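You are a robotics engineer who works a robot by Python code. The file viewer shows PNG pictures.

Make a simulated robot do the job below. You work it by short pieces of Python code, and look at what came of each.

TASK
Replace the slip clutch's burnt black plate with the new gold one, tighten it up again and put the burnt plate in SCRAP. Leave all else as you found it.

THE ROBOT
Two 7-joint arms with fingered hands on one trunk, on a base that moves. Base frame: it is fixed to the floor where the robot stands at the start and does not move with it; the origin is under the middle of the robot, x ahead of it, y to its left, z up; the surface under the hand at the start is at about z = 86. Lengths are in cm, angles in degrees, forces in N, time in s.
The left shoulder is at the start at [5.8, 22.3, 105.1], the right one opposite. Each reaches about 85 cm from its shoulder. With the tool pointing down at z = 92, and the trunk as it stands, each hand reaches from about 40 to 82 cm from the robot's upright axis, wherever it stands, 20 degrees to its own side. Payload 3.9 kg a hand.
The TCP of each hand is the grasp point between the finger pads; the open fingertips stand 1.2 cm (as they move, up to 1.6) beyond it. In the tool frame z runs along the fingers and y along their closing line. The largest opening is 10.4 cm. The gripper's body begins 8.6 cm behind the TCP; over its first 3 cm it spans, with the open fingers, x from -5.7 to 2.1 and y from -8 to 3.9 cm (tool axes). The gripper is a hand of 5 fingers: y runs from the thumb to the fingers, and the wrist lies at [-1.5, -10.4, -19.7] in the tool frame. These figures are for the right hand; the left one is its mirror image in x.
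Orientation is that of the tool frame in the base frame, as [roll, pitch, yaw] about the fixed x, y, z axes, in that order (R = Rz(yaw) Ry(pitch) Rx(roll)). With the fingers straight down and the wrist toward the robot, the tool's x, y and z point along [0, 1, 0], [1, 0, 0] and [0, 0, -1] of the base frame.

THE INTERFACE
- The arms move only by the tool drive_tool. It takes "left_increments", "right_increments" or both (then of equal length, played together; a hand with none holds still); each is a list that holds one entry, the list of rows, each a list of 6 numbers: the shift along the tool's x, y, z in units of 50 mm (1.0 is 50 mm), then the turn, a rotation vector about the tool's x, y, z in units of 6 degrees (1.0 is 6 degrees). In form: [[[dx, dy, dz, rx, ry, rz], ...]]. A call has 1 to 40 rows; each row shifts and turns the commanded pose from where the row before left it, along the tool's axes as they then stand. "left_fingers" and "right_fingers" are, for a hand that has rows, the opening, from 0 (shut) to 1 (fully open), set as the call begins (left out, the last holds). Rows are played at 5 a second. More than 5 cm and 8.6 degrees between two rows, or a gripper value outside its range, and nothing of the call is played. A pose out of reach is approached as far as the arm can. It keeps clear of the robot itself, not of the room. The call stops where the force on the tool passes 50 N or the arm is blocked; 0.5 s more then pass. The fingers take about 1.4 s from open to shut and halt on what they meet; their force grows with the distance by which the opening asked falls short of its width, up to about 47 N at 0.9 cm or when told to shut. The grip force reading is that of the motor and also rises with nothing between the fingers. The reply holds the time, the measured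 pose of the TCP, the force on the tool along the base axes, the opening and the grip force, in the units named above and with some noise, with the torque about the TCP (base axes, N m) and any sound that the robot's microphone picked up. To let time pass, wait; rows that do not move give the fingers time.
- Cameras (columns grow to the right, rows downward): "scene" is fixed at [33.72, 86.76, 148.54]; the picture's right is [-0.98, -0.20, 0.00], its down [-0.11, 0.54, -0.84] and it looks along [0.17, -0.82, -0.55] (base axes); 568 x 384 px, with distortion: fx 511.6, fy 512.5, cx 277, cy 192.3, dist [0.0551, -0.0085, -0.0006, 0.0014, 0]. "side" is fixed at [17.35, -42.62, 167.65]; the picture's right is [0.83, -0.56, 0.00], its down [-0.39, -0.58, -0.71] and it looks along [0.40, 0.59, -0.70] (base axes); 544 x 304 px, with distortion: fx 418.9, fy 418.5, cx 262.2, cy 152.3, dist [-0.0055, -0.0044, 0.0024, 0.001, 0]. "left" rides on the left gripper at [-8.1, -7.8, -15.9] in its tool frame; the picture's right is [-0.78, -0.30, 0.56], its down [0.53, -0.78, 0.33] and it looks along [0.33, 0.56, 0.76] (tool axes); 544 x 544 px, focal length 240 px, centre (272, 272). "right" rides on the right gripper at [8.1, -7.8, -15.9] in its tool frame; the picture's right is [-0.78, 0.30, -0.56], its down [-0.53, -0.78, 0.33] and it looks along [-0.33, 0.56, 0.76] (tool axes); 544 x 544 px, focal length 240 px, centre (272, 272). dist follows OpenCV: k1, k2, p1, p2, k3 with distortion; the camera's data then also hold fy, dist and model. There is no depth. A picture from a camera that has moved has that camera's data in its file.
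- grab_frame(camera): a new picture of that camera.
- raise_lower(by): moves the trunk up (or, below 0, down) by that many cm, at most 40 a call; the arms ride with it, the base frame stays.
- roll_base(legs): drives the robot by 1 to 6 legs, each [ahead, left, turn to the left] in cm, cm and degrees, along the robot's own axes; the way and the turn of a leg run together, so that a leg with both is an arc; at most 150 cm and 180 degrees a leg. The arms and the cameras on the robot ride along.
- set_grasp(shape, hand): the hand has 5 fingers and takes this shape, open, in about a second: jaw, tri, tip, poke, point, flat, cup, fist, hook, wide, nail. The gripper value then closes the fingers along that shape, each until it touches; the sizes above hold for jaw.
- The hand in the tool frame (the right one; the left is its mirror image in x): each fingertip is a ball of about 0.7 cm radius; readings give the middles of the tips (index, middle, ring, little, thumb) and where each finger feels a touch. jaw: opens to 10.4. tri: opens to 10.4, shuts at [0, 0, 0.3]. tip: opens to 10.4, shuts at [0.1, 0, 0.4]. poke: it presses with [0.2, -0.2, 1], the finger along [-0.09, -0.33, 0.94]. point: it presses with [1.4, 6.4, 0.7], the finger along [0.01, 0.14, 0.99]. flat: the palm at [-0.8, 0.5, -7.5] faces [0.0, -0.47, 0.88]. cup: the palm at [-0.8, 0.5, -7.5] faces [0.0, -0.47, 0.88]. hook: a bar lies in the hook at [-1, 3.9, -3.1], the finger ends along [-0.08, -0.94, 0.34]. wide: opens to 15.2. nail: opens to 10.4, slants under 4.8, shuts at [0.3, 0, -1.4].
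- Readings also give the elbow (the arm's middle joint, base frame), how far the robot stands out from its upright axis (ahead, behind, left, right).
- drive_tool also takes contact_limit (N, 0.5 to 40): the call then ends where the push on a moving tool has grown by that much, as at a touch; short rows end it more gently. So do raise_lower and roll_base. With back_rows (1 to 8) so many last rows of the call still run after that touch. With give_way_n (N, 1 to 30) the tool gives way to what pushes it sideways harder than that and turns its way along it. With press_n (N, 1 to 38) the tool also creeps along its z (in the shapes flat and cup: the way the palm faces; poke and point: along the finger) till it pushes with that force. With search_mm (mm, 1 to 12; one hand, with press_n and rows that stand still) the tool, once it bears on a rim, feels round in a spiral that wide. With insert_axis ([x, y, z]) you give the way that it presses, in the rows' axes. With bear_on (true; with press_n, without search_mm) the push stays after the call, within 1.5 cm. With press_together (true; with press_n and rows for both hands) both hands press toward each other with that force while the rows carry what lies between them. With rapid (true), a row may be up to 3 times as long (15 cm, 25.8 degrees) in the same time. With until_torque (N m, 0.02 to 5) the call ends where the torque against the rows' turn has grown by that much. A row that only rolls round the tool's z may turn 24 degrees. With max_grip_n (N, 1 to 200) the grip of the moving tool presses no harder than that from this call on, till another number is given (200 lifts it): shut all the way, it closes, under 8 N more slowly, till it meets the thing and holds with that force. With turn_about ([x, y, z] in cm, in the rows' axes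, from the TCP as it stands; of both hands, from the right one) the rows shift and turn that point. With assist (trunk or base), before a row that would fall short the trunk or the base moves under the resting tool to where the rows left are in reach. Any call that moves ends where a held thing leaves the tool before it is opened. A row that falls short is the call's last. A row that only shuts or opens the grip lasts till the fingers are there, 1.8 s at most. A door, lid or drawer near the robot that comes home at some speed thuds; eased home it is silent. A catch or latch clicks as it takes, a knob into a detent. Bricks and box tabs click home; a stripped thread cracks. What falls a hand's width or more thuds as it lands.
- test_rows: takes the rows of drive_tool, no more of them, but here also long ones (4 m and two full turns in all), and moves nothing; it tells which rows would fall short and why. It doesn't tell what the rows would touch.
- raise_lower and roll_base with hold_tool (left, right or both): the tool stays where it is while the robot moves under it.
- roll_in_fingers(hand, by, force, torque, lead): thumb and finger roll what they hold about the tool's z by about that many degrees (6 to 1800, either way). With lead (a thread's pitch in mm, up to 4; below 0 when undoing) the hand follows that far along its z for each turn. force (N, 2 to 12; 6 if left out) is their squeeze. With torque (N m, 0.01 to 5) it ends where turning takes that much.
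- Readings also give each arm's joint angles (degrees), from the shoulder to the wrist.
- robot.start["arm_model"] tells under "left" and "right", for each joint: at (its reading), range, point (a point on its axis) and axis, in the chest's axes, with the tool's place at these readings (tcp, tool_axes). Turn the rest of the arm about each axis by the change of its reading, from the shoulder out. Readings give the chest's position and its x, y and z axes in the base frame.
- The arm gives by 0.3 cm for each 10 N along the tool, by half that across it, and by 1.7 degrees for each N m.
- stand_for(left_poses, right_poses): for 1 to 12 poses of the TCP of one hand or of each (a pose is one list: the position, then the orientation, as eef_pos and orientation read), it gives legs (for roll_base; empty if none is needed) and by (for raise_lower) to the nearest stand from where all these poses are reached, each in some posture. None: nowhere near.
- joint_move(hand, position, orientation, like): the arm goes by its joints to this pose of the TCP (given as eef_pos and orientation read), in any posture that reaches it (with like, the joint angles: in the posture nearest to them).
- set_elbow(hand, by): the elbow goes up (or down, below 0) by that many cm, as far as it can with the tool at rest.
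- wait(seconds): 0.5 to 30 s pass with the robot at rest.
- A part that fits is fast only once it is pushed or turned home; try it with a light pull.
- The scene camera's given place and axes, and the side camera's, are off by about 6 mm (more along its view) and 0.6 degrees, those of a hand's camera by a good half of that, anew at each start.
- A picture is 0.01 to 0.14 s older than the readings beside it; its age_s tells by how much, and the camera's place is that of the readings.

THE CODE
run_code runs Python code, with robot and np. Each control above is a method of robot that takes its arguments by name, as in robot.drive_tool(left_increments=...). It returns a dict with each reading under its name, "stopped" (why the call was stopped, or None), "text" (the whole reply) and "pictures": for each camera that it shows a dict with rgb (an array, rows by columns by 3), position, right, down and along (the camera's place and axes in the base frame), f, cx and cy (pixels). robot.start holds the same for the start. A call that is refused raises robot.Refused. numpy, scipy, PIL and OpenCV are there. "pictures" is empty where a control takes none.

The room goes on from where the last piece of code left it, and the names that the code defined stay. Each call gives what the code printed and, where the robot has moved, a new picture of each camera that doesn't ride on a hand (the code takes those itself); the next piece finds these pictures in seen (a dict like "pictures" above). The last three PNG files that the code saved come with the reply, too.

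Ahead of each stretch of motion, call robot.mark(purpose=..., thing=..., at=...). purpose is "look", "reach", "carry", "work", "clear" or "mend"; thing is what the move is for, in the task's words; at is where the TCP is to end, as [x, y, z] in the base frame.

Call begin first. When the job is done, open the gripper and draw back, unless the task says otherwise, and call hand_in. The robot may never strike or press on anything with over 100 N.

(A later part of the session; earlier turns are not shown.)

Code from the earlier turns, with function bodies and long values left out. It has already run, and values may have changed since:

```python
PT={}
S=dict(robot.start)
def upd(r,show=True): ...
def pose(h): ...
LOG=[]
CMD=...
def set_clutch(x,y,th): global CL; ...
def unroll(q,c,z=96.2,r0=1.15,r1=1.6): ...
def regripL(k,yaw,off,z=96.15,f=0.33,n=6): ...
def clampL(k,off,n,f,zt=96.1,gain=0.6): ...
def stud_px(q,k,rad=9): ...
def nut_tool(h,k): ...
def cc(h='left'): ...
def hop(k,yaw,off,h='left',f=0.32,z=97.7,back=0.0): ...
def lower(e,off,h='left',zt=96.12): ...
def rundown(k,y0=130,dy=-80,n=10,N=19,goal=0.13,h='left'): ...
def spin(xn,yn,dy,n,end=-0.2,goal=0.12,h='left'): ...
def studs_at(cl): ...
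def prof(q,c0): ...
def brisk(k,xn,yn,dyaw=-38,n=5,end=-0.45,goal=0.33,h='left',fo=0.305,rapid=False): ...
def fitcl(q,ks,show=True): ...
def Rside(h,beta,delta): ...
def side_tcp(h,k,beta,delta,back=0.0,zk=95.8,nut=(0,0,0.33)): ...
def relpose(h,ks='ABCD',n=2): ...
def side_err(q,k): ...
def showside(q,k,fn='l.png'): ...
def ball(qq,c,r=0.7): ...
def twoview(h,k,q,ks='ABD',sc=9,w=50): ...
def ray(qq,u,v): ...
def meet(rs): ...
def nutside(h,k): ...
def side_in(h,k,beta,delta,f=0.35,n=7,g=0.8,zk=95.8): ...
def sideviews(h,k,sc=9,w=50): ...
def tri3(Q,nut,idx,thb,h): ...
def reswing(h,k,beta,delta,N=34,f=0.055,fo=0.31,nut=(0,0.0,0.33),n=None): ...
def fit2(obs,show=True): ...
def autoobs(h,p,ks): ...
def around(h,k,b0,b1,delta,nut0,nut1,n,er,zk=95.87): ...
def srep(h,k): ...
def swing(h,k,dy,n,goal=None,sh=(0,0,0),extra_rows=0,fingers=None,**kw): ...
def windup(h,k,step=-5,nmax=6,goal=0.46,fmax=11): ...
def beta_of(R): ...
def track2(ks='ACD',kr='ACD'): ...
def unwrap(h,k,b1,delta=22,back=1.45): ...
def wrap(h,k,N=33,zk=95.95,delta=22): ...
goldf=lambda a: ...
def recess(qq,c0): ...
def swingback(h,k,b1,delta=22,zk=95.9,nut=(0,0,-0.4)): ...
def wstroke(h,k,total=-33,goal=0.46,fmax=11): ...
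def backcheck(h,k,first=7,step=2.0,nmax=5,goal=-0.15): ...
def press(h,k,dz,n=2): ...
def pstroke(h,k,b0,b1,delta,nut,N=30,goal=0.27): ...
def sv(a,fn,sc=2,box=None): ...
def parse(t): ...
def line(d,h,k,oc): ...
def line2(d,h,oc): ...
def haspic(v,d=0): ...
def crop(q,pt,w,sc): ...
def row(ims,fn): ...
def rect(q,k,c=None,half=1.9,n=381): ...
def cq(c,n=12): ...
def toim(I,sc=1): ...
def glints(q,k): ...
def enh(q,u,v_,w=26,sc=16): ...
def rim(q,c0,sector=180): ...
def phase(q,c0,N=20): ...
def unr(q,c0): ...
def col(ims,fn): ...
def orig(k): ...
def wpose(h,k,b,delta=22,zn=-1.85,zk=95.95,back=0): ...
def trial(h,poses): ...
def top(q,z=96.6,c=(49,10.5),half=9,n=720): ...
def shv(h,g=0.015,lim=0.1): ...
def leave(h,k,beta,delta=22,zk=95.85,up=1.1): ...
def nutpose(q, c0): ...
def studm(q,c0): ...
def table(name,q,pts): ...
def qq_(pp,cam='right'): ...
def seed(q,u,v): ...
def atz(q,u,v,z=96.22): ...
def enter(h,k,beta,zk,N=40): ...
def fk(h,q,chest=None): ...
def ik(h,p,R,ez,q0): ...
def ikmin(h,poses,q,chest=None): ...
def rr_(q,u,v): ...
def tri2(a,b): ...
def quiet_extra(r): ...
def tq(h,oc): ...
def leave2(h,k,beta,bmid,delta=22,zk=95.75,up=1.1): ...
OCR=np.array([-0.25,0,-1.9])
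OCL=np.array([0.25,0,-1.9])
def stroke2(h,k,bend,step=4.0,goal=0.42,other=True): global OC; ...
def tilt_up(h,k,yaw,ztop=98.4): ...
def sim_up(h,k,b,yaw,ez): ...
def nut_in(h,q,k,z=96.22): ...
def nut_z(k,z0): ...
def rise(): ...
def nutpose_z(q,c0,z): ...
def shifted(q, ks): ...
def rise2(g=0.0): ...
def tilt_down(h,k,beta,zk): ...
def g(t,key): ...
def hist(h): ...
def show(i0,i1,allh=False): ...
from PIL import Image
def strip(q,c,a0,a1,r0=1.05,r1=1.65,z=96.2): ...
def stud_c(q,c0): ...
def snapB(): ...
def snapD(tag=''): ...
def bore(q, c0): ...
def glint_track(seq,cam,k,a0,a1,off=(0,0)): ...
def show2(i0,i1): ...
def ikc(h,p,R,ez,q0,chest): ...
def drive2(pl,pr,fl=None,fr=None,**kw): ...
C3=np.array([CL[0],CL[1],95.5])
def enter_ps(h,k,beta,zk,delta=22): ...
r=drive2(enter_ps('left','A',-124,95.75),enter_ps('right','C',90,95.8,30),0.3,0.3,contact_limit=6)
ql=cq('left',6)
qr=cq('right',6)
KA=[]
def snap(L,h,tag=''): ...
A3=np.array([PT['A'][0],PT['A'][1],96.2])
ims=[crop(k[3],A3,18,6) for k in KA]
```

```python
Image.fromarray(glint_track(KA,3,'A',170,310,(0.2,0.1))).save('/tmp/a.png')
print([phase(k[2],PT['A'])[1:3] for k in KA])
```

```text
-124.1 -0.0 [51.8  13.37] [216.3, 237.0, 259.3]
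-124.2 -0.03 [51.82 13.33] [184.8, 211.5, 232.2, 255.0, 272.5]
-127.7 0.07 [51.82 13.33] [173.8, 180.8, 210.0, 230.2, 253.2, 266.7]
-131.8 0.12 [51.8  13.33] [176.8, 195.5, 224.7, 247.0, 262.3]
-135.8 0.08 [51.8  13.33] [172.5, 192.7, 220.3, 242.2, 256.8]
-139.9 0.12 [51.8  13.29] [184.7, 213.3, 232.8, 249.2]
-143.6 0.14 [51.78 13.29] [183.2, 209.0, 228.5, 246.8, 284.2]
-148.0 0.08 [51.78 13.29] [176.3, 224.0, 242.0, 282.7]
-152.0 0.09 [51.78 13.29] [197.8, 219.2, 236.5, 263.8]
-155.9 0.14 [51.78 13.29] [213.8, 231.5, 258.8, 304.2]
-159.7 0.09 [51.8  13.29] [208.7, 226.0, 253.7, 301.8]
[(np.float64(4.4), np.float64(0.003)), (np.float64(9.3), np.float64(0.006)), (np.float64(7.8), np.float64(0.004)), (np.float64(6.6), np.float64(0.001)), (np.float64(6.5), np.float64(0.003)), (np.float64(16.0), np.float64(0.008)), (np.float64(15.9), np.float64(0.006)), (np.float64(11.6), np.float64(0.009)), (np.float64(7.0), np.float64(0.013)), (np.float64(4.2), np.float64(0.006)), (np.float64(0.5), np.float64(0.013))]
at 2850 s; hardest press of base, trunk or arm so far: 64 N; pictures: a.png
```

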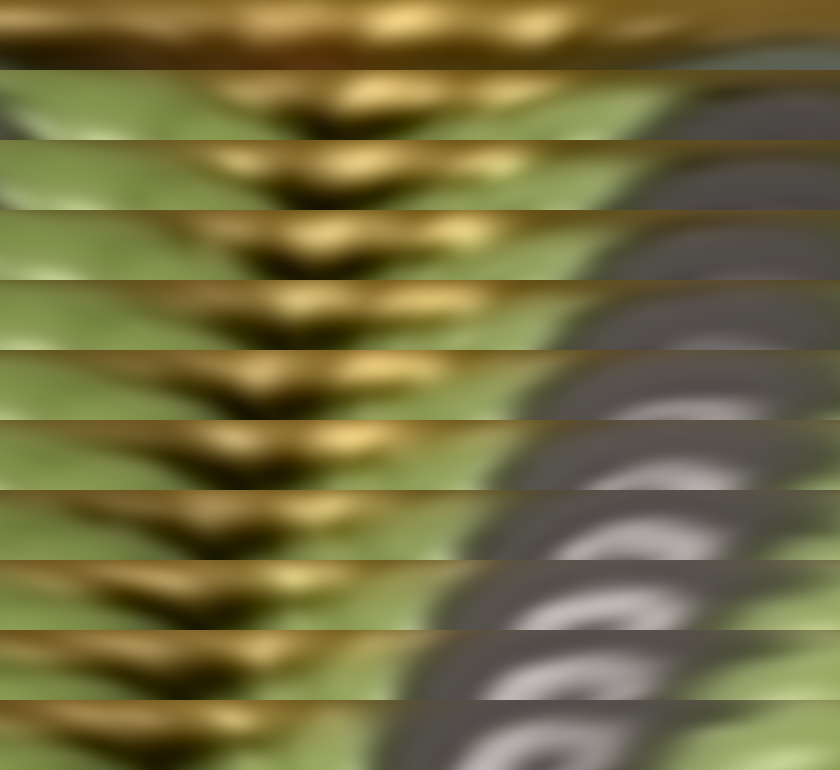

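```python
OC=OCL
KA=[]; snap(KA,'left','end')
unwrap('left','A',-113,back=1.35); snap(KA,'left','open')
print(S['left_joint angles'],S['left_elbow'],S['left_force'])
if S['left_elbow'][2]<98:
    r=upd(robot.set_elbow(hand='left',by=102-S['left_elbow'][2])); LOG.append(r['text']); print(S['left_joint angles'],S['left_elbow'])
wrap('left','A',N=40,zk=95.75); snap(KA,'left','closed')
for b in np.arange(-119,-162,-6.0):
    T=stroke2('left','A',b,6.2,goal=0.48); snap(KA,'left')
    if T>0.47 or S['stopped'] or S['left_elbow'][2]<97: break
Image.fromarray(glint_track(KA[1:],3,'A',170,310,(0.2,0.1))).save('/tmp/a.png')
```

```text
left t 2852.7 pos [51.61, 12.58, 95.79] ori [180.0, 68.4, 66.9] F [0.3, 0.0, -0.7] T [0.02, 0.0, 0.0] gap 3.18 grip 0.1 stopped None
    err [ 0.1  -0.26  0.03]
    tips [0.01, 2.26, 0.31] [-0.01, -2.34, 0.38] touch [] []
[77.8, 58.7, -65.8, 96.3, 137.7, -45.6, 14.4] [23.15, 49.32, 98.7] [0.3, 0.0, -0.7]
    nut before [ 0.24 -0.09 -0.62]
left t 2853.9 pos [51.29, 11.96, 95.58] ori [179.6, 68.3, 66.7] F [5.8, 2.9, 0.3] T [-0.01, 0.01, -0.07] gap 1.21 grip 10.1 stopped None
    err [0.2 0.1 0.3]
left t 2854.8 pos [51.26, 11.54, 95.3] ori [179.6, 68.3, 66.4] F [5.4, -1.7, 0.2] T [0.03, -0.01, -0.21] gap 1.16 grip 39.8 stopped None
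    err [ 0.23 -0.19  0.08]
  >> beta -113.2 Tnut -0.11 Ftool [ 0.   5.6 -0.6] g 39.8 tips [-0.27, 0.43, 0.01] [-0.28, -0.96, 0.08] touch [[-0.24, 1.32, -1.62], [0.64, 0.45, -3.22], -, -, [-0.21, -1.13, -1.14]] nut [ 0.19 -0.18 -1.82]
  A b -118.9 T -0.03 F [-1.   4.5  1.4] g 40 elbow 98 J5 139 | other T 0.01  
  A b -124.7 T 0.08 F [-0.3  0.8  0.9] g 40 elbow 98 J5 141 | other T -0.05  
  A b -130.8 T 0.11 F [0.3 1.2 2.7] g 40 elbow 98 J5 142 | other T -0.05  
  A b -137.0 T 0.14 F [-0.7  2.1  2.7] g 40 elbow 98 J5 144 | other T -0.00  
  A b -142.1 T 0.40 F [0.3 0.6 1.3] g 40 elbow 98 J5 144 | other T -0.06  
  A b -145.3 T 0.47 F [ 0.1 -0.9  1.4] g 40 elbow 98 J5 144 | other T -0.03  
  A b -148.2 T 0.45 F [ 3.8 -2.5  2.5] g 40 elbow 98 J5 144 | other T -0.02  
  A b -150.9 T 0.49 F [ 0.4 -1.5  1.8] g 40 elbow 99 J5 144 | other T -0.02  
-113.1 0.01 [51.82 13.31] [209.7, 229.5, 252.0, 270.3]
-113.2 -0.11 [51.82 13.31] [192.5, 215.7, 237.5, 259.0, 283.2]
-118.9 -0.03 [51.82 13.31] [189.0, 215.7, 237.3, 257.5, 275.7]
-124.7 0.08 [51.82 13.31] [178.5, 211.7, 231.8, 255.5, 267.2]
-130.8 0.11 [51.82 13.31] [177.0, 196.5, 225.0, 247.5, 259.8]
-137.0 0.14 [51.8  13.31] [172.2, 191.3, 220.3, 242.0, 260.8]
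-142.1 0.4 [51.8  13.31] [220.2, 239.2]
-148.2 0.45 [51.82 13.31] [199.5, 219.7, 238.5, 271.0, 306.8]
-150.9 0.49 [51.82 13.31] [199.5, 219.8, 239.2, 268.7, 302.2]
at 2860 s; hardest press of base, trunk or arm so far: 64 N; pictures: scene, side, a.png
```

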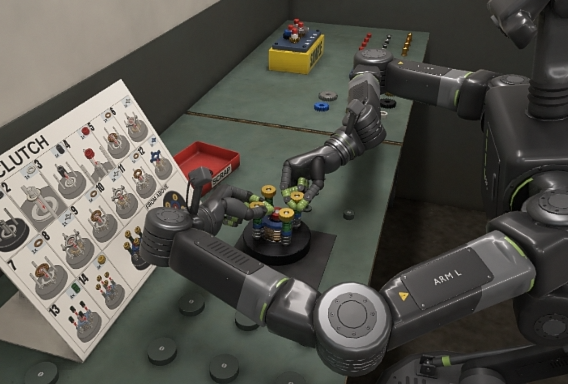

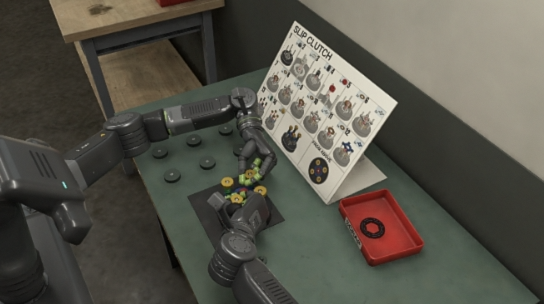

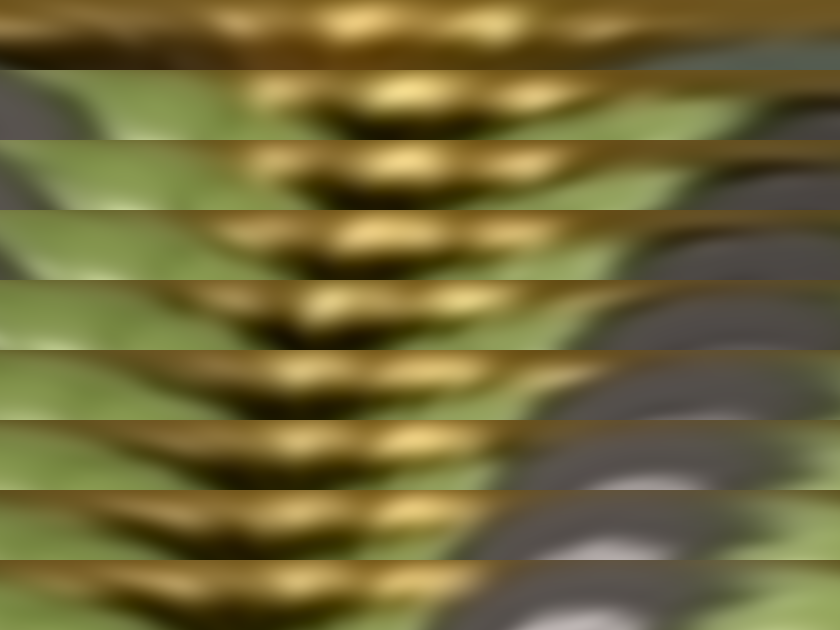

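```python
OC=OCL
n0=len(KA)-1
for b in (-145,-141,-137,-133):
    T=stroke2('left','A',b,6.2,goal=0.6); snap(KA,'left')
    if T<-0.2 or S['stopped'] or S['left_elbow'][2]<97: break
Image.fromarray(glint_track(KA[1:2]+KA[n0:],3,'A',170,310,(0.2,0.1))).save('/tmp/a.png')
```

```text
A b -148.3 T 0.29 F [-0.4 -1.9  1.3] g 40 elbow 98 J5 144 | other T -0.01  
  A b -145.4 T 0.28 F [ 1.   0.2 -1.6] g 40 elbow 98 J5 144 | other T -0.03  
  A b -144.7 T 0.23 F [ 0.2  3.9 -1.2] g 40 elbow 98 J5 144 | other T -0.04  
  A b -141.6 T 0.24 F [ 1.5 -1.1  0.9] g 40 elbow 98 J5 144 | other T -0.01  
  A b -140.9 T 0.20 F [ 2.  -1.9  1.1] g 40 elbow 98 J5 144 | other T -0.04  
  A b -137.8 T 0.05 F [ 1.7 -2.7  0.1] g 40 elbow 98 J5 144 | other T 0.04  
  A b -137.2 T -0.01 F [ 0.9 -1.9  0.8] g 40 elbow 98 J5 144 | other T -0.00  
  A b -133.4 T -0.09 F [ 0.6 -1.8 -0.6] g 40 elbow 98 J5 143 | other T 0.01  
-113.1 0.01 [51.82 13.31] [209.7, 229.5, 252.0, 270.3]
-150.9 0.49 [51.82 13.31] [199.5, 219.8, 239.2, 268.7, 302.2]
-144.7 0.23 [51.82 13.27] [197.8, 218.5, 239.0, 271.7]
-140.9 0.2 [51.82 13.27] [198.3, 218.7, 238.0]
-137.2 -0.01 [51.82 13.31] [173.7, 219.7, 240.8]
-133.4 -0.09 [51.82 13.31] [178.0, 222.8, 245.5]
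at 2865 s; hardest press of base, trunk or arm so far: 64 N; pictures: scene, side, a.png
```

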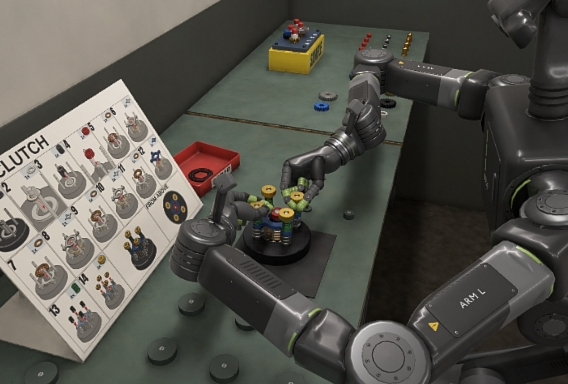

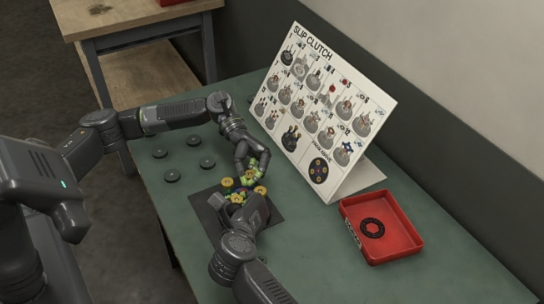

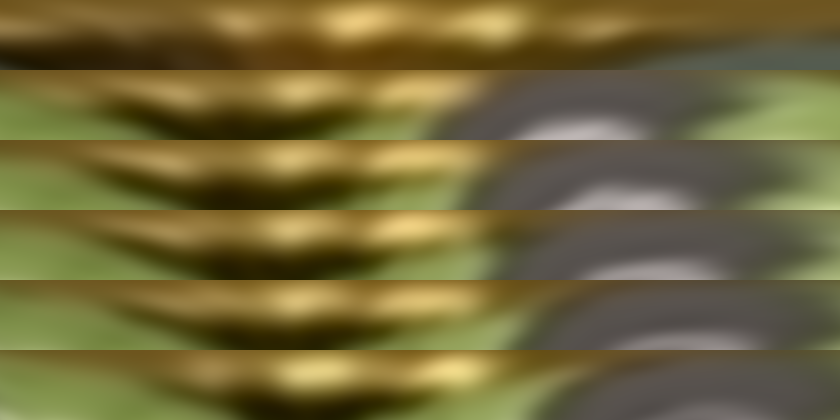

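```python
OC=OCL
T=stroke2('left','A',-146,7,goal=0.42); snap(KA,'left')
stroke2('left','A',beta_of(CMD['left'][1])+3,5,goal=0.7)
robot.mark(purpose='work', thing='clutch nut', at=[45.9,10.0,95.0])
OC=OCR
KC=[]; snap(KC,'right')
for b in np.arange(86,65,-4.0):
    T=stroke2('right','C',b,4.2,goal=0.48); snap(KC,'right')
    if T>0.47 or S['stopped'] or S['right_elbow'][2]<98 or S['right_joint angles'][4]<-162: break
Image.fromarray(glint_track(KC,2,'C',0,160,(-0.1,-0.1))).save('/tmp/a.png')
print([phase(k[3],PT['C'])[1:3] for k in KC])
```

```text
A b -139.9 T 0.21 F [0.7 0.1 2.7] g 40 elbow 98 J5 144 | other T -0.04  
  A b -142.3 T 0.34 F [ 1.8 -1.4  2.4] g 40 elbow 98 J5 144 | other T 0.02  
  A b -145.3 T 0.42 F [ 1.4 -0.8  2.7] g 40 elbow 98 J5 144 | other T -0.02  
  A b -142.7 T 0.32 F [5.1 1.7 1.6] g 40 elbow 98 J5 143 | other T 0.01  
  C b 86.5 T 0.06 F [ 3.6 -0.8  4.3] g 39 elbow 104 J5 -154 | other T 0.32  
  C b 82.4 T 0.08 F [ 2.8 -1.9  3. ] g 40 elbow 104 J5 -156 | other T 0.31  
  C b 78.6 T 0.13 F [ 3.  -0.2  1. ] g 40 elbow 103 J5 -158 | other T 0.31  
  C b 74.7 T 0.13 F [ 0.2 -2.1  0.9] g 40 elbow 103 J5 -159 | other T 0.30  
  C b 71.0 T 0.13 F [-0.1 -2.7  0.7] g 40 elbow 103 J5 -159 | other T 0.27  
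  C b 66.6 T 0.13 F [-1.   0.8 -0.9] g 40 elbow 103 J5 -160 | other T 0.28  
90.4 0.01 [45.02  8.5 ] [4.5, 14.0, 65.3, 88.0, 115.2, 139.0, 154.8]
86.5 0.06 [45.   8.5] [9.2, 60.7, 82.7, 112.8, 135.0, 152.5]
82.4 0.08 [44.98  8.5 ] [55.2, 76.0, 97.5, 106.3, 129.0, 147.5]
78.6 0.13 [44.98  8.5 ] [52.7, 69.0, 93.8, 106.7, 124.5, 140.8]
74.7 0.13 [44.98  8.5 ] [48.0, 63.2, 88.2, 113.5, 135.5]
71.0 0.13 [44.98  8.5 ] [43.8, 58.2, 83.3, 104.8, 132.5]
66.6 0.13 [45.   8.5] [40.0, 55.5, 76.0, 94.3, 113.8, 129.0]
[(np.float64(2.0), np.float64(0.005)), (np.float64(13.2), np.float64(0.005)), (np.float64(11.5), np.float64(0.003)), (np.float64(1.2), np.float64(0.003)), (np.float64(15.7), np.float64(0.004)), (np.float64(11.7), np.float64(0.004)), (np.float64(6.9), np.float64(0.003))]
at 2871 s; hardest press of base, trunk or arm so far: 64 N; pictures: scene, side, a.png
```

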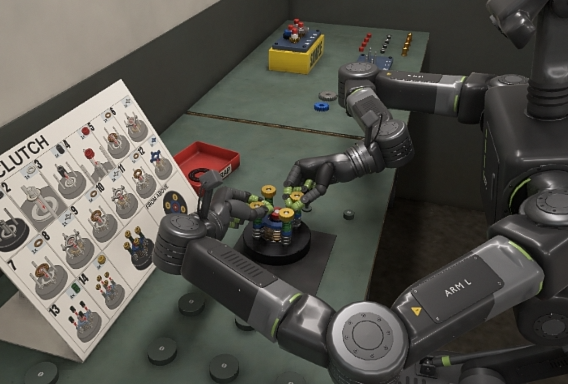

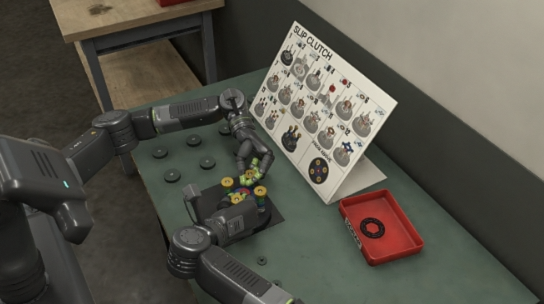

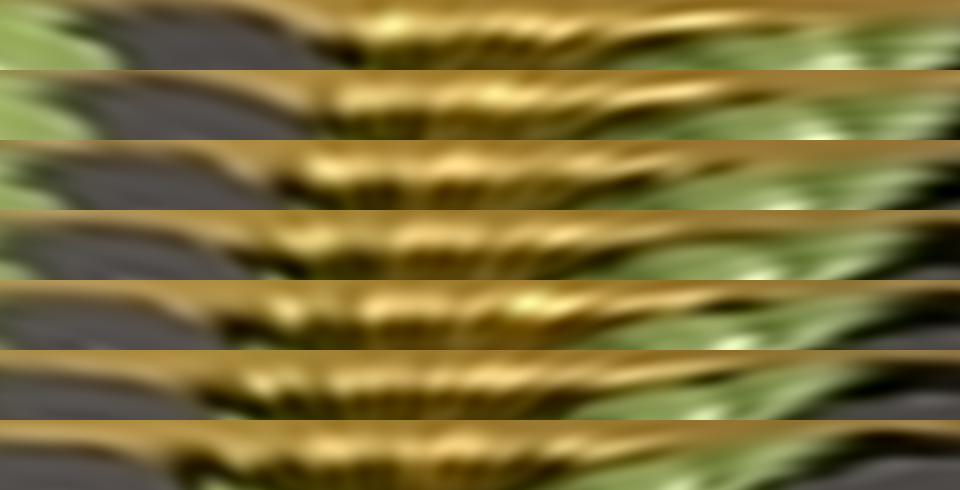

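```python
OC=OCR
def cstroke():
    global KC
    KC=[]
    unwrap('right','C',91,delta=30,back=1.35); snap(KC,'right')
    print(S['right_joint angles'],S['right_elbow'],S['right_force'])
    wrap('right','C',N=40,zk=95.8,delta=30); snap(KC,'right')
    for b in np.arange(85,63,-5.0):
        T=stroke2('right','C',b,6.2,goal=0.48); snap(KC,'right')
        if T>0.45 or S['stopped'] or S['right_elbow'][2]<98 or S['right_joint angles'][4]<-162: break
    Image.fromarray(glint_track(KC,2,'C',0,160,(-0.1,-0.1))).save('/tmp/a.png')
    return T
T=cstroke()
```

```text
right t 2872.6 pos [45.24, 9.21, 95.74] ori [-180.0, -60.0, 91.3] F [0.1, 0.8, -0.7] T [-0.01, 0.0, -0.03] gap 2.93 grip 0.1 stopped None
    err [-0.17 -0.   -0.07]
    tips [0.12, 2.32, 0.52] [0.07, -2.46, 0.31] touch [] []
[98.3, 34.6, -89.8, 126.7, -148.2, 46.9, -43.2] [34.14, -39.46, 104.24] [0.1, 0.8, -0.7]
    nut before [-0.27  0.04 -0.59]
right t 2874.0 pos [45.36, 10.01, 95.18] ori [-179.8, -60.2, 91.0] F [2.1, -0.8, 0.5] T [0.04, 0.03, 0.06] gap 1.42 grip 10.1 stopped None
    err [-0.   -0.13  0.01]
right t 2874.9 pos [45.29, 10.34, 95.0] ori [179.9, -60.1, 91.6] F [5.2, 3.1, 0.2] T [-0.02, -0.04, 0.2] gap 1.31 grip 40.1 stopped None
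    err [-0.07  0.07 -0.09]
  >> beta 91.5 Tnut 0.11 Ftool [1.6 5.3 2.5] g 40.1 tips [0.33, 0.42, 0.06] [0.28, -0.79, 0.09] touch [[0.22, 1.0, -0.9], [-0.63, 0.3, -3.29], -, -, [0.15, -1.04, -1.46]] nut [-0.19 -0.05 -1.94]
  C b 85.7 T 0.19 F [1.6 3.  1.4] g 40 elbow 104 J5 -154 | other T 0.28  
  C b 82.7 T 0.15 F [0.1 1.9 1.2] g 40 elbow 103 J5 -156 | other T 0.30  
  C b 80.6 T 0.17 F [1.2 2.6 0.9] g 40 elbow 103 J5 -157 | other T 0.26  
  C b 78.1 T 0.18 F [1.3 0.4 3. ] g 41 elbow 103 J5 -158 | other T 0.26  
  C b 75.7 T 0.18 F [-1.2 -2.1  0.4] g 40 elbow 103 J5 -159 | other T 0.28  
  C b 72.7 T 0.31 F [ 0.8 -0.5 -0.3] g 40 elbow 102 J5 -160 | other T 0.28  
  C b 71.1 T 0.37 F [-0.1 -0.9 -0.3] g 40 elbow 102 J5 -160 | other T 0.26  
  C b 68.2 T 0.47 F [-0.1 -1.1  0.3] g 40 elbow 102 J5 -160 | other T 0.25  
  C b 66.4 T 0.59 F [-1.  -0.7 -2.8] g 40 elbow 102 J5 -161 | other T 0.26  
91.3 -0.03 [45.03  8.54] [41.0, 56.2, 77.2, 100.0, 130.2, 148.0]
91.5 0.11 [45.03  8.54] [5.2, 15.8, 56.8, 79.7, 100.8, 113.7, 127.5, 140.8]
85.7 0.19 [45.03  8.54] [7.5, 50.2, 73.3, 93.3, 121.0, 134.0, 151.5]
80.6 0.17 [45.01  8.54] [47.2, 61.2, 84.3, 104.3, 116.5, 130.3, 147.3]
75.7 0.18 [45.03  8.54] [42.2, 57.3, 83.7, 100.2, 124.8, 141.3]
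71.1 0.37 [45.01  8.54] [41.5, 56.2, 78.3, 99.8, 120.5, 140.2]
66.4 0.59 [45.01  8.58] [40.3, 55.3, 76.7, 98.3, 116.0, 131.3]
at 2881 s; hardest press of base, trunk or arm so far: 64 N; pictures: scene, side, a.png
```

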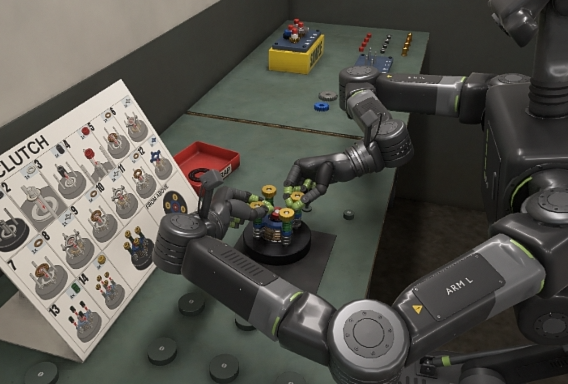

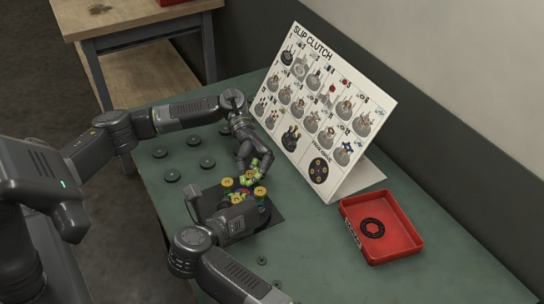

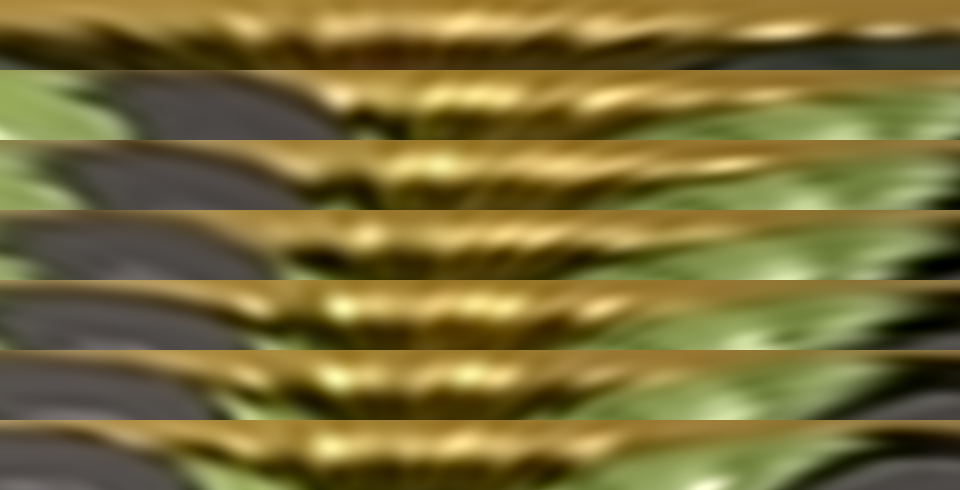

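```python
OC=OCR
stroke2('right','C',74,6,goal=0.8)
OC=OCL
stroke2('left','A',-140,6,goal=0.8)
track2('BD','BD')
cp0=np.array(S['chest position']); ca0=np.array(S['chest axes']).T
pl=leave2('left','D',-96,-128,22,zk=95.75)
pr=leave2('right','B',124,88,30,zk=95.8)
print(len(pl),len(pr),trial('left',pl),trial('right',pr))
q=np.array(S['left_joint angles'],float)
for p,R in pl:
    o=[]
    for ez in (98,102,106):
        q_,e,el=ikc('left',p,R,ez,q,(cp0,ca0)); o.append((np.round(q_[[2,4,5,6]]).astype(int).tolist()))
        if ez==102: qn=q_; eln=el
    q=qn; print(np.round(p,1),round(beta_of(R)),o,np.round(eln))
print([ (x[0][[4,5]].tolist(),x[1]) for x in ikmin('left',pl,np.array(S['left_joint angles'],float))])
```

```text
C b 69.0 T 0.45 F [ 0.1 -2.6 -0.1] g 40 elbow 102 J5 -161 | other T 0.27  
  C b 71.5 T 0.29 F [-0.8 -1.4  1.5] g 40 elbow 102 J5 -160 | other T 0.27  
  C b 74.2 T 0.01 F [ 0.6 -0.2  1.7] g 40 elbow 102 J5 -159 | other T 0.22  
  A b -140.2 T 0.17 F [1.2 0.5 1.7] g 40 elbow 98 J5 144 | other T 0.11  
clutch [48.44 10.92 35.16] cam [-0.07 -0.03 -0.03  0.02 -0.04 -0.    0.03  0.07 -0.05 -0.03  0.01  0.02] cost 1.6
    moved [ 0.63 -2.54 -4.04]
11 12 every row is in reach
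left fingertips at the last pose, as now bent (base frame): [[46.5, 15.6, 97.0], [46.9, 21.7, 98.3], [46.7, 22.8, 96.9], [46.7, 23.8, 96.0], [45.4, 15.9, 97.0]] every row is in reach
right fingertips at the last pose, as now bent (base frame): [[51.7, 6.6, 97.3], [54.6, 1.6, 99.3], [55.0, 0.3, 98.1], [55.5, -0.6, 97.3], [50.7, 5.9, 97.3]]
[51.1 12.6 95.4] -140 [[-64, 144, -81, -3], [-83, 157, -77, -10], [-103, 170, -74, -18]] [ 31.  44. 102.]
[51.4 12.9 95.6] -140 [[-63, 143, -82, -3], [-83, 157, -78, -10], [-103, 170, -75, -18]] [ 31.  43. 102.]
[52.1 13.5 96.2] -134 [[-62, 142, -76, 1], [-82, 155, -72, -7], [-101, 169, -69, -15]] [ 29.  45. 102.]
[52.6 14.3 96.7] -128 [[-61, 141, -70, 4], [-80, 154, -66, -4], [-100, 168, -63, -12]] [ 28.  46. 102.]
[52.8 14.8 97.4] -124 [[-59, 139, -67, 7], [-78, 152, -62, 0], [-98, 166, -59, -9]] [ 27.  47. 102.]
[51.7 15.5 97.9] -118 [[-56, 137, -59, 13], [-76, 150, -54, 5], [-98, 163, -51, -5]] [ 24.  50. 102.]
[50.2 15.9 97.9] -112 [[-53, 134, -51, 18], [-74, 146, -46, 10], [-98, 160, -42, 0]] [ 21.  51. 102.]
[48.7 16.3 97.8] -105 [[-47, 129, -44, 26], [-71, 141, -38, 17], [-100, 155, -34, 6]] [ 18.  53. 102.]
[47.2 16.6 97.8] -99 [[-39, 121, -37, 36], [-65, 132, -31, 27], [-102, 148, -26, 14]] [ 15.  54. 102.]
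[46.4 16.3 97. ] -96 [[-35, 114, -33, 42], [-63, 125, -26, 34], [-106, 142, -20, 20]] [ 14.  54. 102.]
[46.4 16.  96.7] -96 [[-36, 114, -32, 42], [-64, 125, -25, 34], [-107, 142, -19, 20]] [ 14.  54. 102.]
[([144.0, -81.0], np.float64(98.2)), ([144.0, -81.0], np.float64(98.3)), ([144.0, -76.0], np.float64(98.5)), ([143.0, -70.0], np.float64(98.7)), ([143.0, -66.0], np.float64(99.1)), ([142.0, -57.0], np.float64(99.5)), ([140.0, -48.0], np.float64(100.1)), ([138.0, -39.0], np.float64(101.1)), ([133.0, -31.0], np.float64(102.2)), ([127.0, -25.0], np.float64(102.7)), ([127.0, -24.0], np.float64(102.6))]
at 2884 s; hardest press of base, trunk or arm so far: 64 N; pictures: scene, side
```

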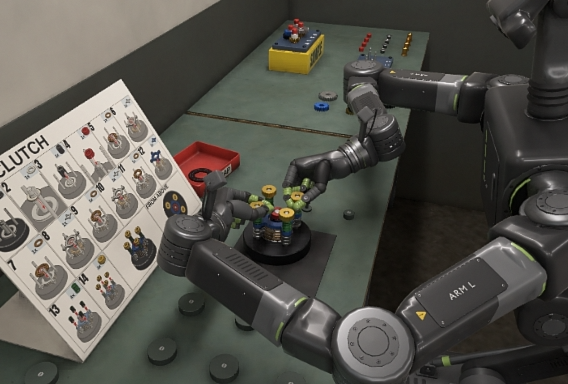

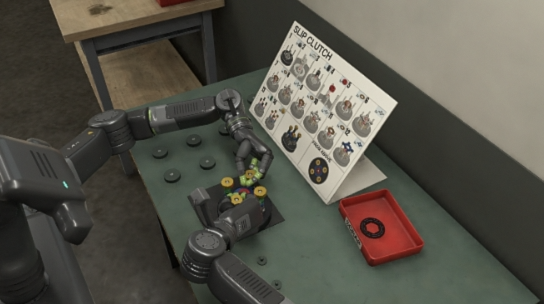

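```python
OC=OCL; pl=leave2('left','D',-96,-128,22,zk=95.75)
OC=OCR; pr=leave2('right','B',124,88,30,zk=95.8)
def clear_tips(ps):
    m=9
    for p,R in ps[2:]:
        for t in ([0,2.3,0.35],[0,-2.35,0.3]):
            x=p+R@np.array(t)
            for k in 'ABCD':
                dr=np.linalg.norm(x[:2]-np.array(PT[k][:2]))-1.4; dz=max(x[2]-96.22,95.3-x[2],0)
                m=min(m,np.hypot(max(dr,0),dz)-0.7)
    return round(m,2)
print(clear_tips(pl),clear_tips(pr),[(x[0][[4,5]].tolist(),x[1]) for x in ikmin('right',pr,np.array(S['right_joint angles'],float))])
if clear_tips(pl)>0.1 and clear_tips(pr)>0.1:
    KC=[]; snap(KC,'right','held')
    robot.mark(purpose='reach', thing='clutch nuts', at=[float(v) for v in np.round(pr[-1][0],1)])
    r=drive2(pl,pr,0.3,0.3)
    track2('ACD','ABC')
    print('B in right',np.round(nutside('right','B'),2),'D in left',np.round(nutside('left','D'),2))
    ql=cq('left',8); qr=cq('right',8)
    row([crop(ql,C3,90,3),crop(qr,C3,90,3)],'/tmp/a.png')
    o=table('L',ql,{k:PT[k] for k in 'ABCD'})+table('R',qr,{k:PT[k] for k in 'ABCD'})
    row(o[:4],'/tmp/b.png'); row(o[4:],'/tmp/c.png')
```

```text
0.21 -0.13 [([-157.0, 74.0], np.float64(103.1)), ([-157.0, 74.0], np.float64(103.3)), ([-154.0, 66.0], np.float64(103.7)), ([-151.0, 58.0], np.float64(104.2)), ([-146.0, 50.0], np.float64(104.9)), ([-140.0, 43.0], np.float64(106.0)), ([-127.0, 29.0], np.float64(108.2)), ([-101.0, 13.0], np.float64(112.6)), ([-56.0, 18.0], np.float64(110.7)), ([-50.0, 32.0], np.float64(106.0)), ([-48.0, 38.0], np.float64(104.5)), ([-48.0, 37.0], np.float64(104.3))]
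at 2884 s; hardest press of base, trunk or arm so far: 64 N; pictures: none, as the robot has not moved
```

```python
def clear_list(ps):
    for i,(p,R) in enumerate(ps):
        o=[]
        for t in ([0,2.3,0.35],[0,-2.35,0.3]):
            x=p+R@np.array(t); m=[]
            for k in 'ABCD':
                dr=np.linalg.norm(x[:2]-np.array(PT[k][:2]))-1.4; dz=max(x[2]-96.22,95.3-x[2],0)
                m.append((round(np.hypot(max(dr,0),dz)-0.7,2),k))
            o.append(min(m))
        print(i,np.round(p,1),round(beta_of(R)),[(float(a),b) for a,b in o])
clear_list(pr); print(np.round(nutside('right','C'),2), CMD['right'][0]-pose('right')[0])
```

```text
0 [45.8  9.4 95.6] 74 [(0.84, 'C'), (0.17, 'C')]
1 [45.7  8.9 95.8] 74 [(0.69, 'C'), (-0.01, 'C')]
2 [45.5  8.4 96.3] 79 [(0.59, 'C'), (-0.13, 'C')]
3 [45.5  7.8 96.7] 83 [(0.65, 'C'), (0.02, 'C')]
4 [45.5  7.2 97.1] 88 [(0.95, 'C'), (0.46, 'C')]
5 [45.6  6.7 97.9] 92 [(1.42, 'B'), (1.24, 'C')]
6 [46.8  6.1 98.5] 99 [(1.44, 'B'), (1.78, 'C')]
7 [48.3  5.9 98.5] 106 [(1.36, 'B'), (2.05, 'C')]
8 [49.8  5.7 98.4] 113 [(1.34, 'B'), (2.71, 'B')]
9 [51.3  5.6 98.3] 120 [(1.53, 'B'), (2.12, 'B')]
10 [51.9  6.  97.5] 124 [(1.12, 'B'), (1.22, 'B')]
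11 [51.7  6.2 97.1] 124 [(0.81, 'B'), (0.88, 'B')]
[-0.24 -0.21 -2.05] [ 0.12677945 -0.19707867  0.08908347]
at 2884 s; hardest press of base, trunk or arm so far: 64 N; pictures: none, as the robot has not moved
```

```python
w=[0.15,0.3,0.35,0.35,0.25,0.1]+[0]*(len(pr)-6)
pr=[(p-R[:,1]*a,R) for (p,R),a in zip(pr,w)]
print(clear_tips(pl),clear_tips(pr))
KC=[]; snap(KC,'right','held')
robot.mark(purpose='reach', thing='clutch nuts', at=[float(v) for v in np.round(pr[-1][0],1)])
r=drive2(pl,pr,0.3,0.3)
track2('ACD','ABC')
print('B in right',np.round(nutside('right','B'),2),'D in left',np.round(nutside('left','D'),2))
ql=cq('left',8); qr=cq('right',8)
row([crop(ql,C3,90,3),crop(qr,C3,90,3)],'/tmp/a.png')
o=table('L',ql,{k:PT[k] for k in 'ABCD'})+table('R',qr,{k:PT[k] for k in 'ABCD'})
row(o[:4],'/tmp/b.png'); row(o[4:],'/tmp/c.png')
```

```text
0.21 0.22
left t 2887.3 pos [46.36, 15.8, 96.76] ori [179.9, 68.0, 83.7] F [0.3, -0.1, -0.3] T [-0.02, 0.02, 0.03] gap 3.23 grip 0.2 stopped None
    err [ 0.   -0.19  0.11]
    J [78.0, 78.7, -70.2, 120.7, 125.3, -24.1, 34.3] elbow [13.39, 53.94, 102.73]
right t 2887.3 pos [51.53, 6.21, 97.01] ori [-179.9, -60.0, 124.2] F [0.0, -0.5, -1.0] T [-0.04, 0.01, -0.01] gap 3.23 grip 0.1 stopped None
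    err [-0.21  0.04 -0.09]
    J [93.9, 32.8, -80.5, 89.7, -54.3, 39.7, -154.0] elbow [34.43, -38.5, 102.47]
clutch [48.5  10.79 35.57] cam [-0.17 -0.05 -0.03  0.02 -0.06 -0.    0.02  0.14 -0.08 -0.06 -0.   -0.02] cost 4.0
    moved [ 0.69 -2.67 -3.64]
B in right [-0.3   0.17  1.89] D in left [0.23 0.01 2.  ]
L A c [51.67 12.84] r 1.39 k 1.39 cen -0.161 far 0.087 near -0.420 lat 0.00 area 0.243  d(far) 0.160  d(len) 0.196
L B c [50.73  7.26] r 1.40 k 1.69 cen -0.172 far 0.035 near -0.362 lat 0.01 area 0.205  d(far) 0.163  d(len) 0.227
L C c [45.2   8.22] r 1.39 k 1.48 cen -0.204 far 0.037 near -0.440 lat -0.02 area 0.241  d(far) 0.185  d(len) 0.205
L D c [46.13 13.83] r 1.38 k 1.13 cen -0.122 far 0.155 near -0.405 lat -0.03 area 0.283  d(far) 0.137  d(len) 0.195
R A c [51.84 13.33] r 1.40 k 1.24 cen -0.153 far 0.132 near -0.447 lat -0.03 area 0.278  d(far) 0.144  d(len) 0.163
R B c [50.93  7.84] r 1.38 k 0.89 cen -0.177 far 0.108 near -0.468 lat 0.00 area 0.289  d(far) 0.228  d(len) 0.230
R C c [45.37  8.75] r 1.40 k 1.00 cen -0.156 far 0.120 near -0.450 lat 0.03 area 0.288  d(far) 0.190  d(len) 0.210
R D c [46.3  14.26] r 1.39 k 1.32 cen -0.164 far 0.110 near -0.462 lat -0.00 area 0.274  d(far) 0.151  d(len) 0.157
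at 2887 s; hardest press of base, trunk or arm so far: 64 N; pictures: scene, side, a.png, b.png, c.png
```

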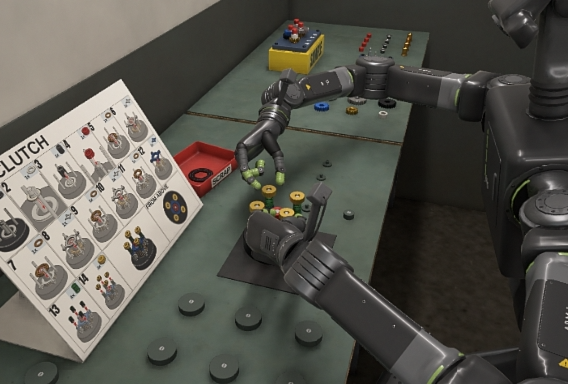

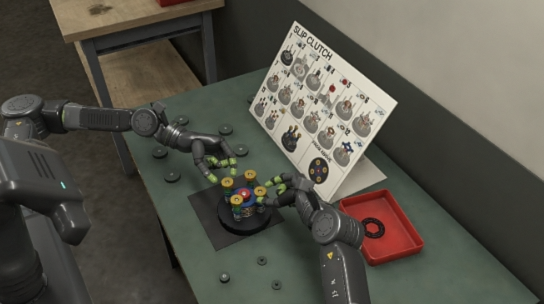

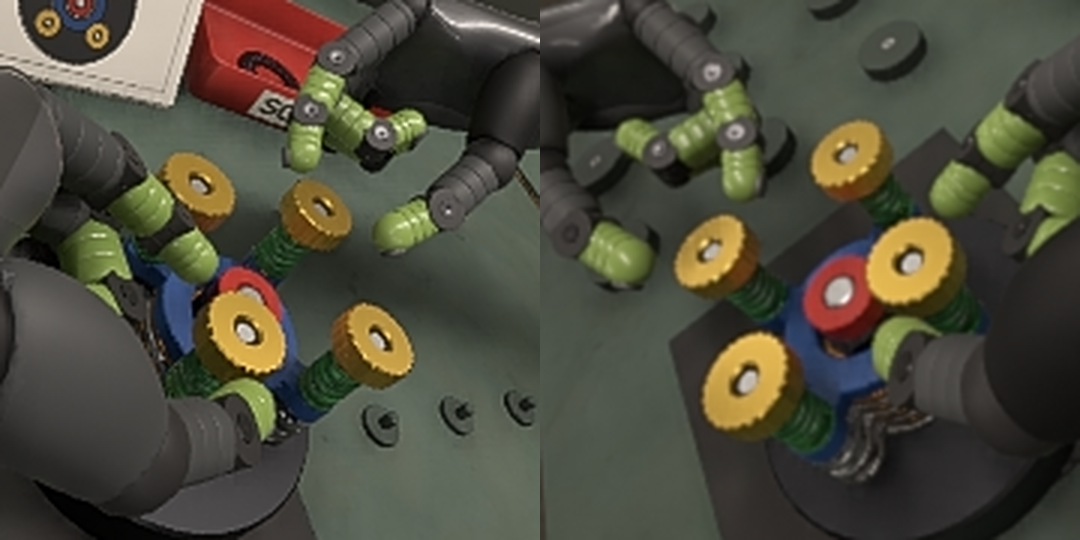

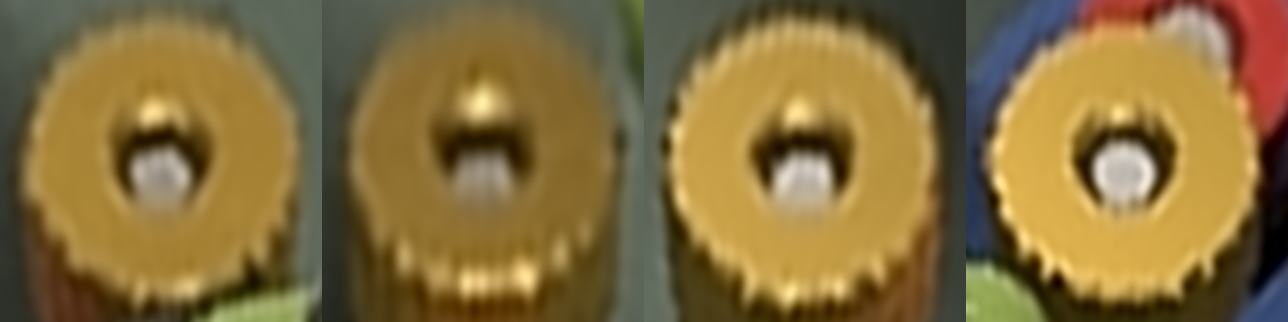

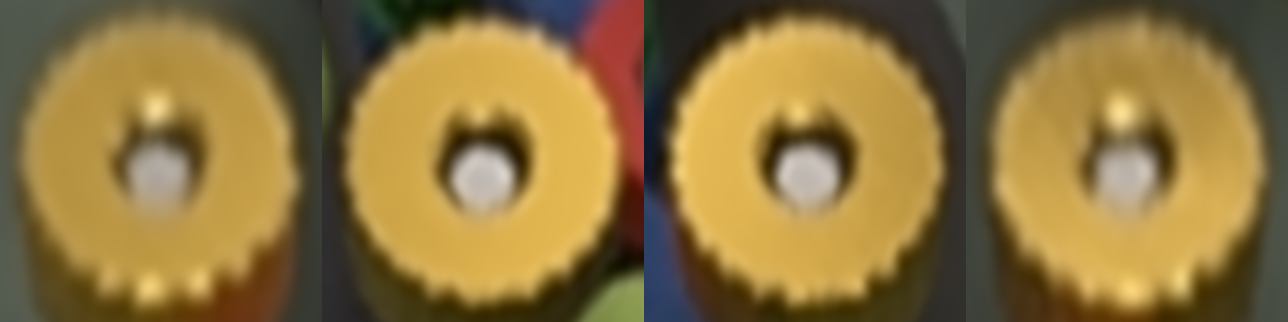

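```python
robot.mark(purpose='reach', thing='clutch nuts', at=[49.9,9.0,95.0])
r=drive2(enter_ps('left','D',-96,95.75),enter_ps('right','B',124,95.8,30),0.3,0.3,contact_limit=6)
KB=[]; KD=[]
if not r['stopped'] and S['right_elbow'][2]>97:
    snap(KB,'right','open')
    OC=OCR; wrap('right','B',N=40,zk=95.8,delta=30); snap(KB,'right','closed'); snap(KD,'left','open')
    OC=OCL; wrap('left','D',N=40,zk=95.75); snap(KD,'left','closed')
    print(S['left_joint angles'],S['left_elbow'],S['right_joint angles'],S['right_elbow'],tq('right',OCR))
    Image.fromarray(np.vstack([glint_track(KD,3,'D',220,360,(0.2,0.3)),glint_track(KB,2,'B',50,190,(-0.1,-0.2))])).save('/tmp/a.png')
```

```text
nut [0.23 0.01 2.  ] er [ 0.   -0.19  0.11]
nut [-0.3   0.17  1.89] er [-0.21  0.04 -0.09]
left t 2888.7 pos [46.06, 13.63, 95.95] ori [179.9, 68.0, 83.7] F [0.0, -0.7, -0.7] T [-0.01, -0.01, 0.0] gap 3.23 grip 0.1 stopped None
    err [-0.07 -0.12  0.25]
    J [79.4, 76.4, -73.3, 122.8, 116.6, -20.6, 42.3] elbow [14.97, 53.77, 102.2]
right t 2888.7 pos [50.35, 8.01, 95.8] ori [-179.9, -60.0, 124.2] F [0.4, 0.4, 0.0] T [0.02, 0.0, 0.01] gap 3.19 grip 0.0 stopped None
    err [-0.4   0.14 -0.05]
    J [93.4, 31.6, -82.2, 91.6, -56.6, 36.5, -151.8] elbow [34.6, -37.91, 102.09]
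    nut before [-0.33  0.13 -0.57]
right t 2889.9 pos [50.01, 8.77, 95.21] ori [-179.9, -60.1, 124.2] F [1.9, -1.6, 0.2] T [0.03, 0.03, 0.03] gap 1.7 grip 10.2 stopped None
    err [-0.18  0.01  0.06]
right t 2890.9 pos [49.9, 9.11, 95.05] ori [179.6, -60.2, 124.6] F [0.8, 0.4, -0.7] T [0.07, 0.01, -0.02] gap 1.44 grip 27.3 stopped None
    err [-0.22  0.25 -0.03]
  >> beta 124.1 Tnut -0.04 Ftool [-0.7  0.9  0.2] g 27.3 tips [0.2, 0.52, -0.01] [0.23, -0.92, 0.11] touch [[0.17, 0.95, -0.7], [-0.52, 0.6, -3.12], -, -, [0.18, -1.04, -1.31]] nut [-0.26 -0.11 -1.96]
    nut before [ 0.28  0.08 -0.34]
left t 2892.2 pos [46.15, 12.53, 95.39] ori [179.9, 68.0, 83.7] F [3.3, 3.6, 0.6] T [-0.01, 0.02, -0.09] gap 1.75 grip 10.1 stopped None
    err [0.1  0.06 0.23]
left t 2893.0 pos [46.19, 12.15, 95.23] ori [-180.0, 68.1, 83.7] F [6.4, 2.6, -0.2] T [-0.06, -0.03, -0.26] gap 1.39 grip 39.7 stopped None
    err [ 0.15 -0.18  0.13]
  >> beta -96.3 Tnut -0.15 Ftool [ 1.4  6.1 -3. ] g 39.7 tips [-0.35, 0.24, -0.04] [-0.16, -1.01, 0.15] touch [[-0.26, 1.27, -1.64], [0.72, 0.47, -3.23], -, -, [-0.15, -1.25, -1.2]] nut [ 0.17 -0.22 -1.96]
[80.6, 74.3, -75.8, 123.5, 109.8, -18.8, 48.6] [16.22, 53.4, 102.28] [93.3, 30.8, -83.3, 92.7, -58.2, 34.3, -150.2] [34.81, -37.13, 102.05] 0.024309175688166925
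-96.2 0.02 [46.23 14.05] [259.3, 282.0, 300.8, 317.8, 335.5, 351.2]
-96.3 -0.15 [46.25 14.05] [237.8, 259.8, 282.2, 295.0, 322.5]
124.3 0.0 [50.73  7.51] [81.7, 99.5, 122.3, 141.3, 157.2]
124.1 -0.04 [50.73  7.47] [97.2, 119.5, 139.0, 156.3, 173.8]
at 2893 s; hardest press of base, trunk or arm so far: 64 N; pictures: scene, side, a.png
```

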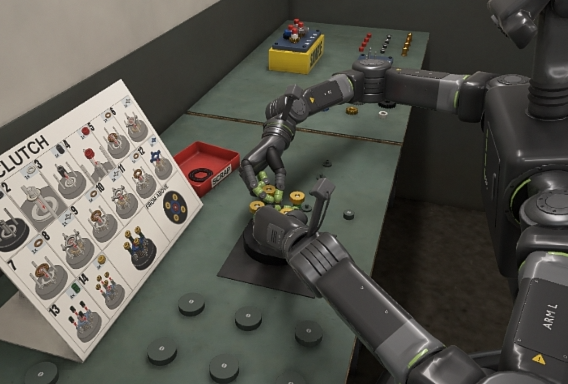

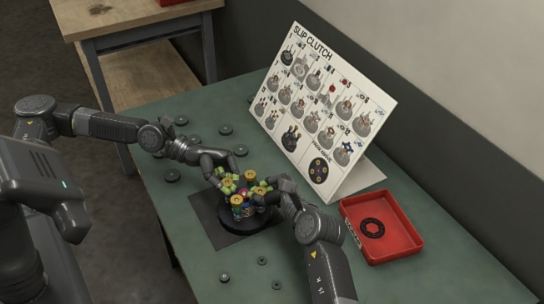

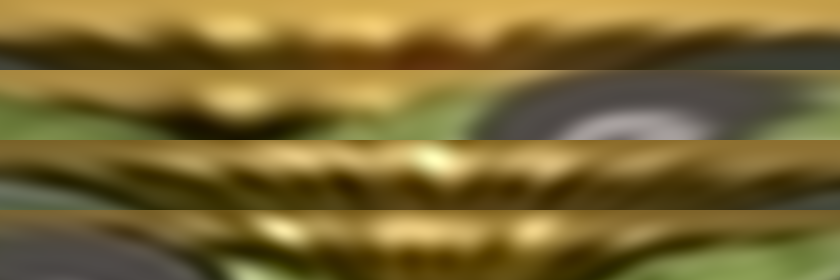

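```python
robot.mark(purpose='work', thing='clutch nut', at=[46.4,12.1,95.2])
OC=OCL
for b in (-93,-90,-87,-84):
    T=stroke2('left','D',b,3.2,goal=0.6); snap(KD,'left')
    if T<-0.3 or S['stopped'] or S['left_elbow'][2]<97: break
Image.fromarray(glint_track(KD,3,'D',220,360,(0.2,0.3))).save('/tmp/a.png')
```

```text
D b -93.4 T -0.17 F [ 1.6  3.2 -3.7] g 40 elbow 102 J5 98 | other T -0.01  
  D b -90.4 T -0.19 F [-0.4  4.  -2.6] g 40 elbow 104 J5 82 | other T 0.02  
  D b -87.7 T -0.17 F [0.4 0.6 0.2] g 40 elbow 103 J5 66 | other T -0.02  
  D b -84.6 T -0.14 F [-0.8  1.5  1. ] g 40 elbow 102 J5 52 | other T -0.00  
-96.2 0.02 [46.23 14.05] [259.3, 282.0, 300.8, 317.8, 335.5, 351.2]
-96.3 -0.15 [46.25 14.05] [237.8, 259.8, 282.2, 295.0, 322.5]
-93.4 -0.17 [46.25 14.05] [242.2, 261.7, 285.2, 297.8, 332.5]
-90.4 -0.19 [46.23 14.05] [248.0, 266.3, 289.0, 307.0]
-87.7 -0.17 [46.23 14.21] [250.8, 270.7, 292.3, 304.8]
-84.6 -0.14 [46.23 14.21] [254.8, 275.8, 295.8, 308.8]
at 2896 s; hardest press of base, trunk or arm so far: 64 N; pictures: scene, side, a.png
```

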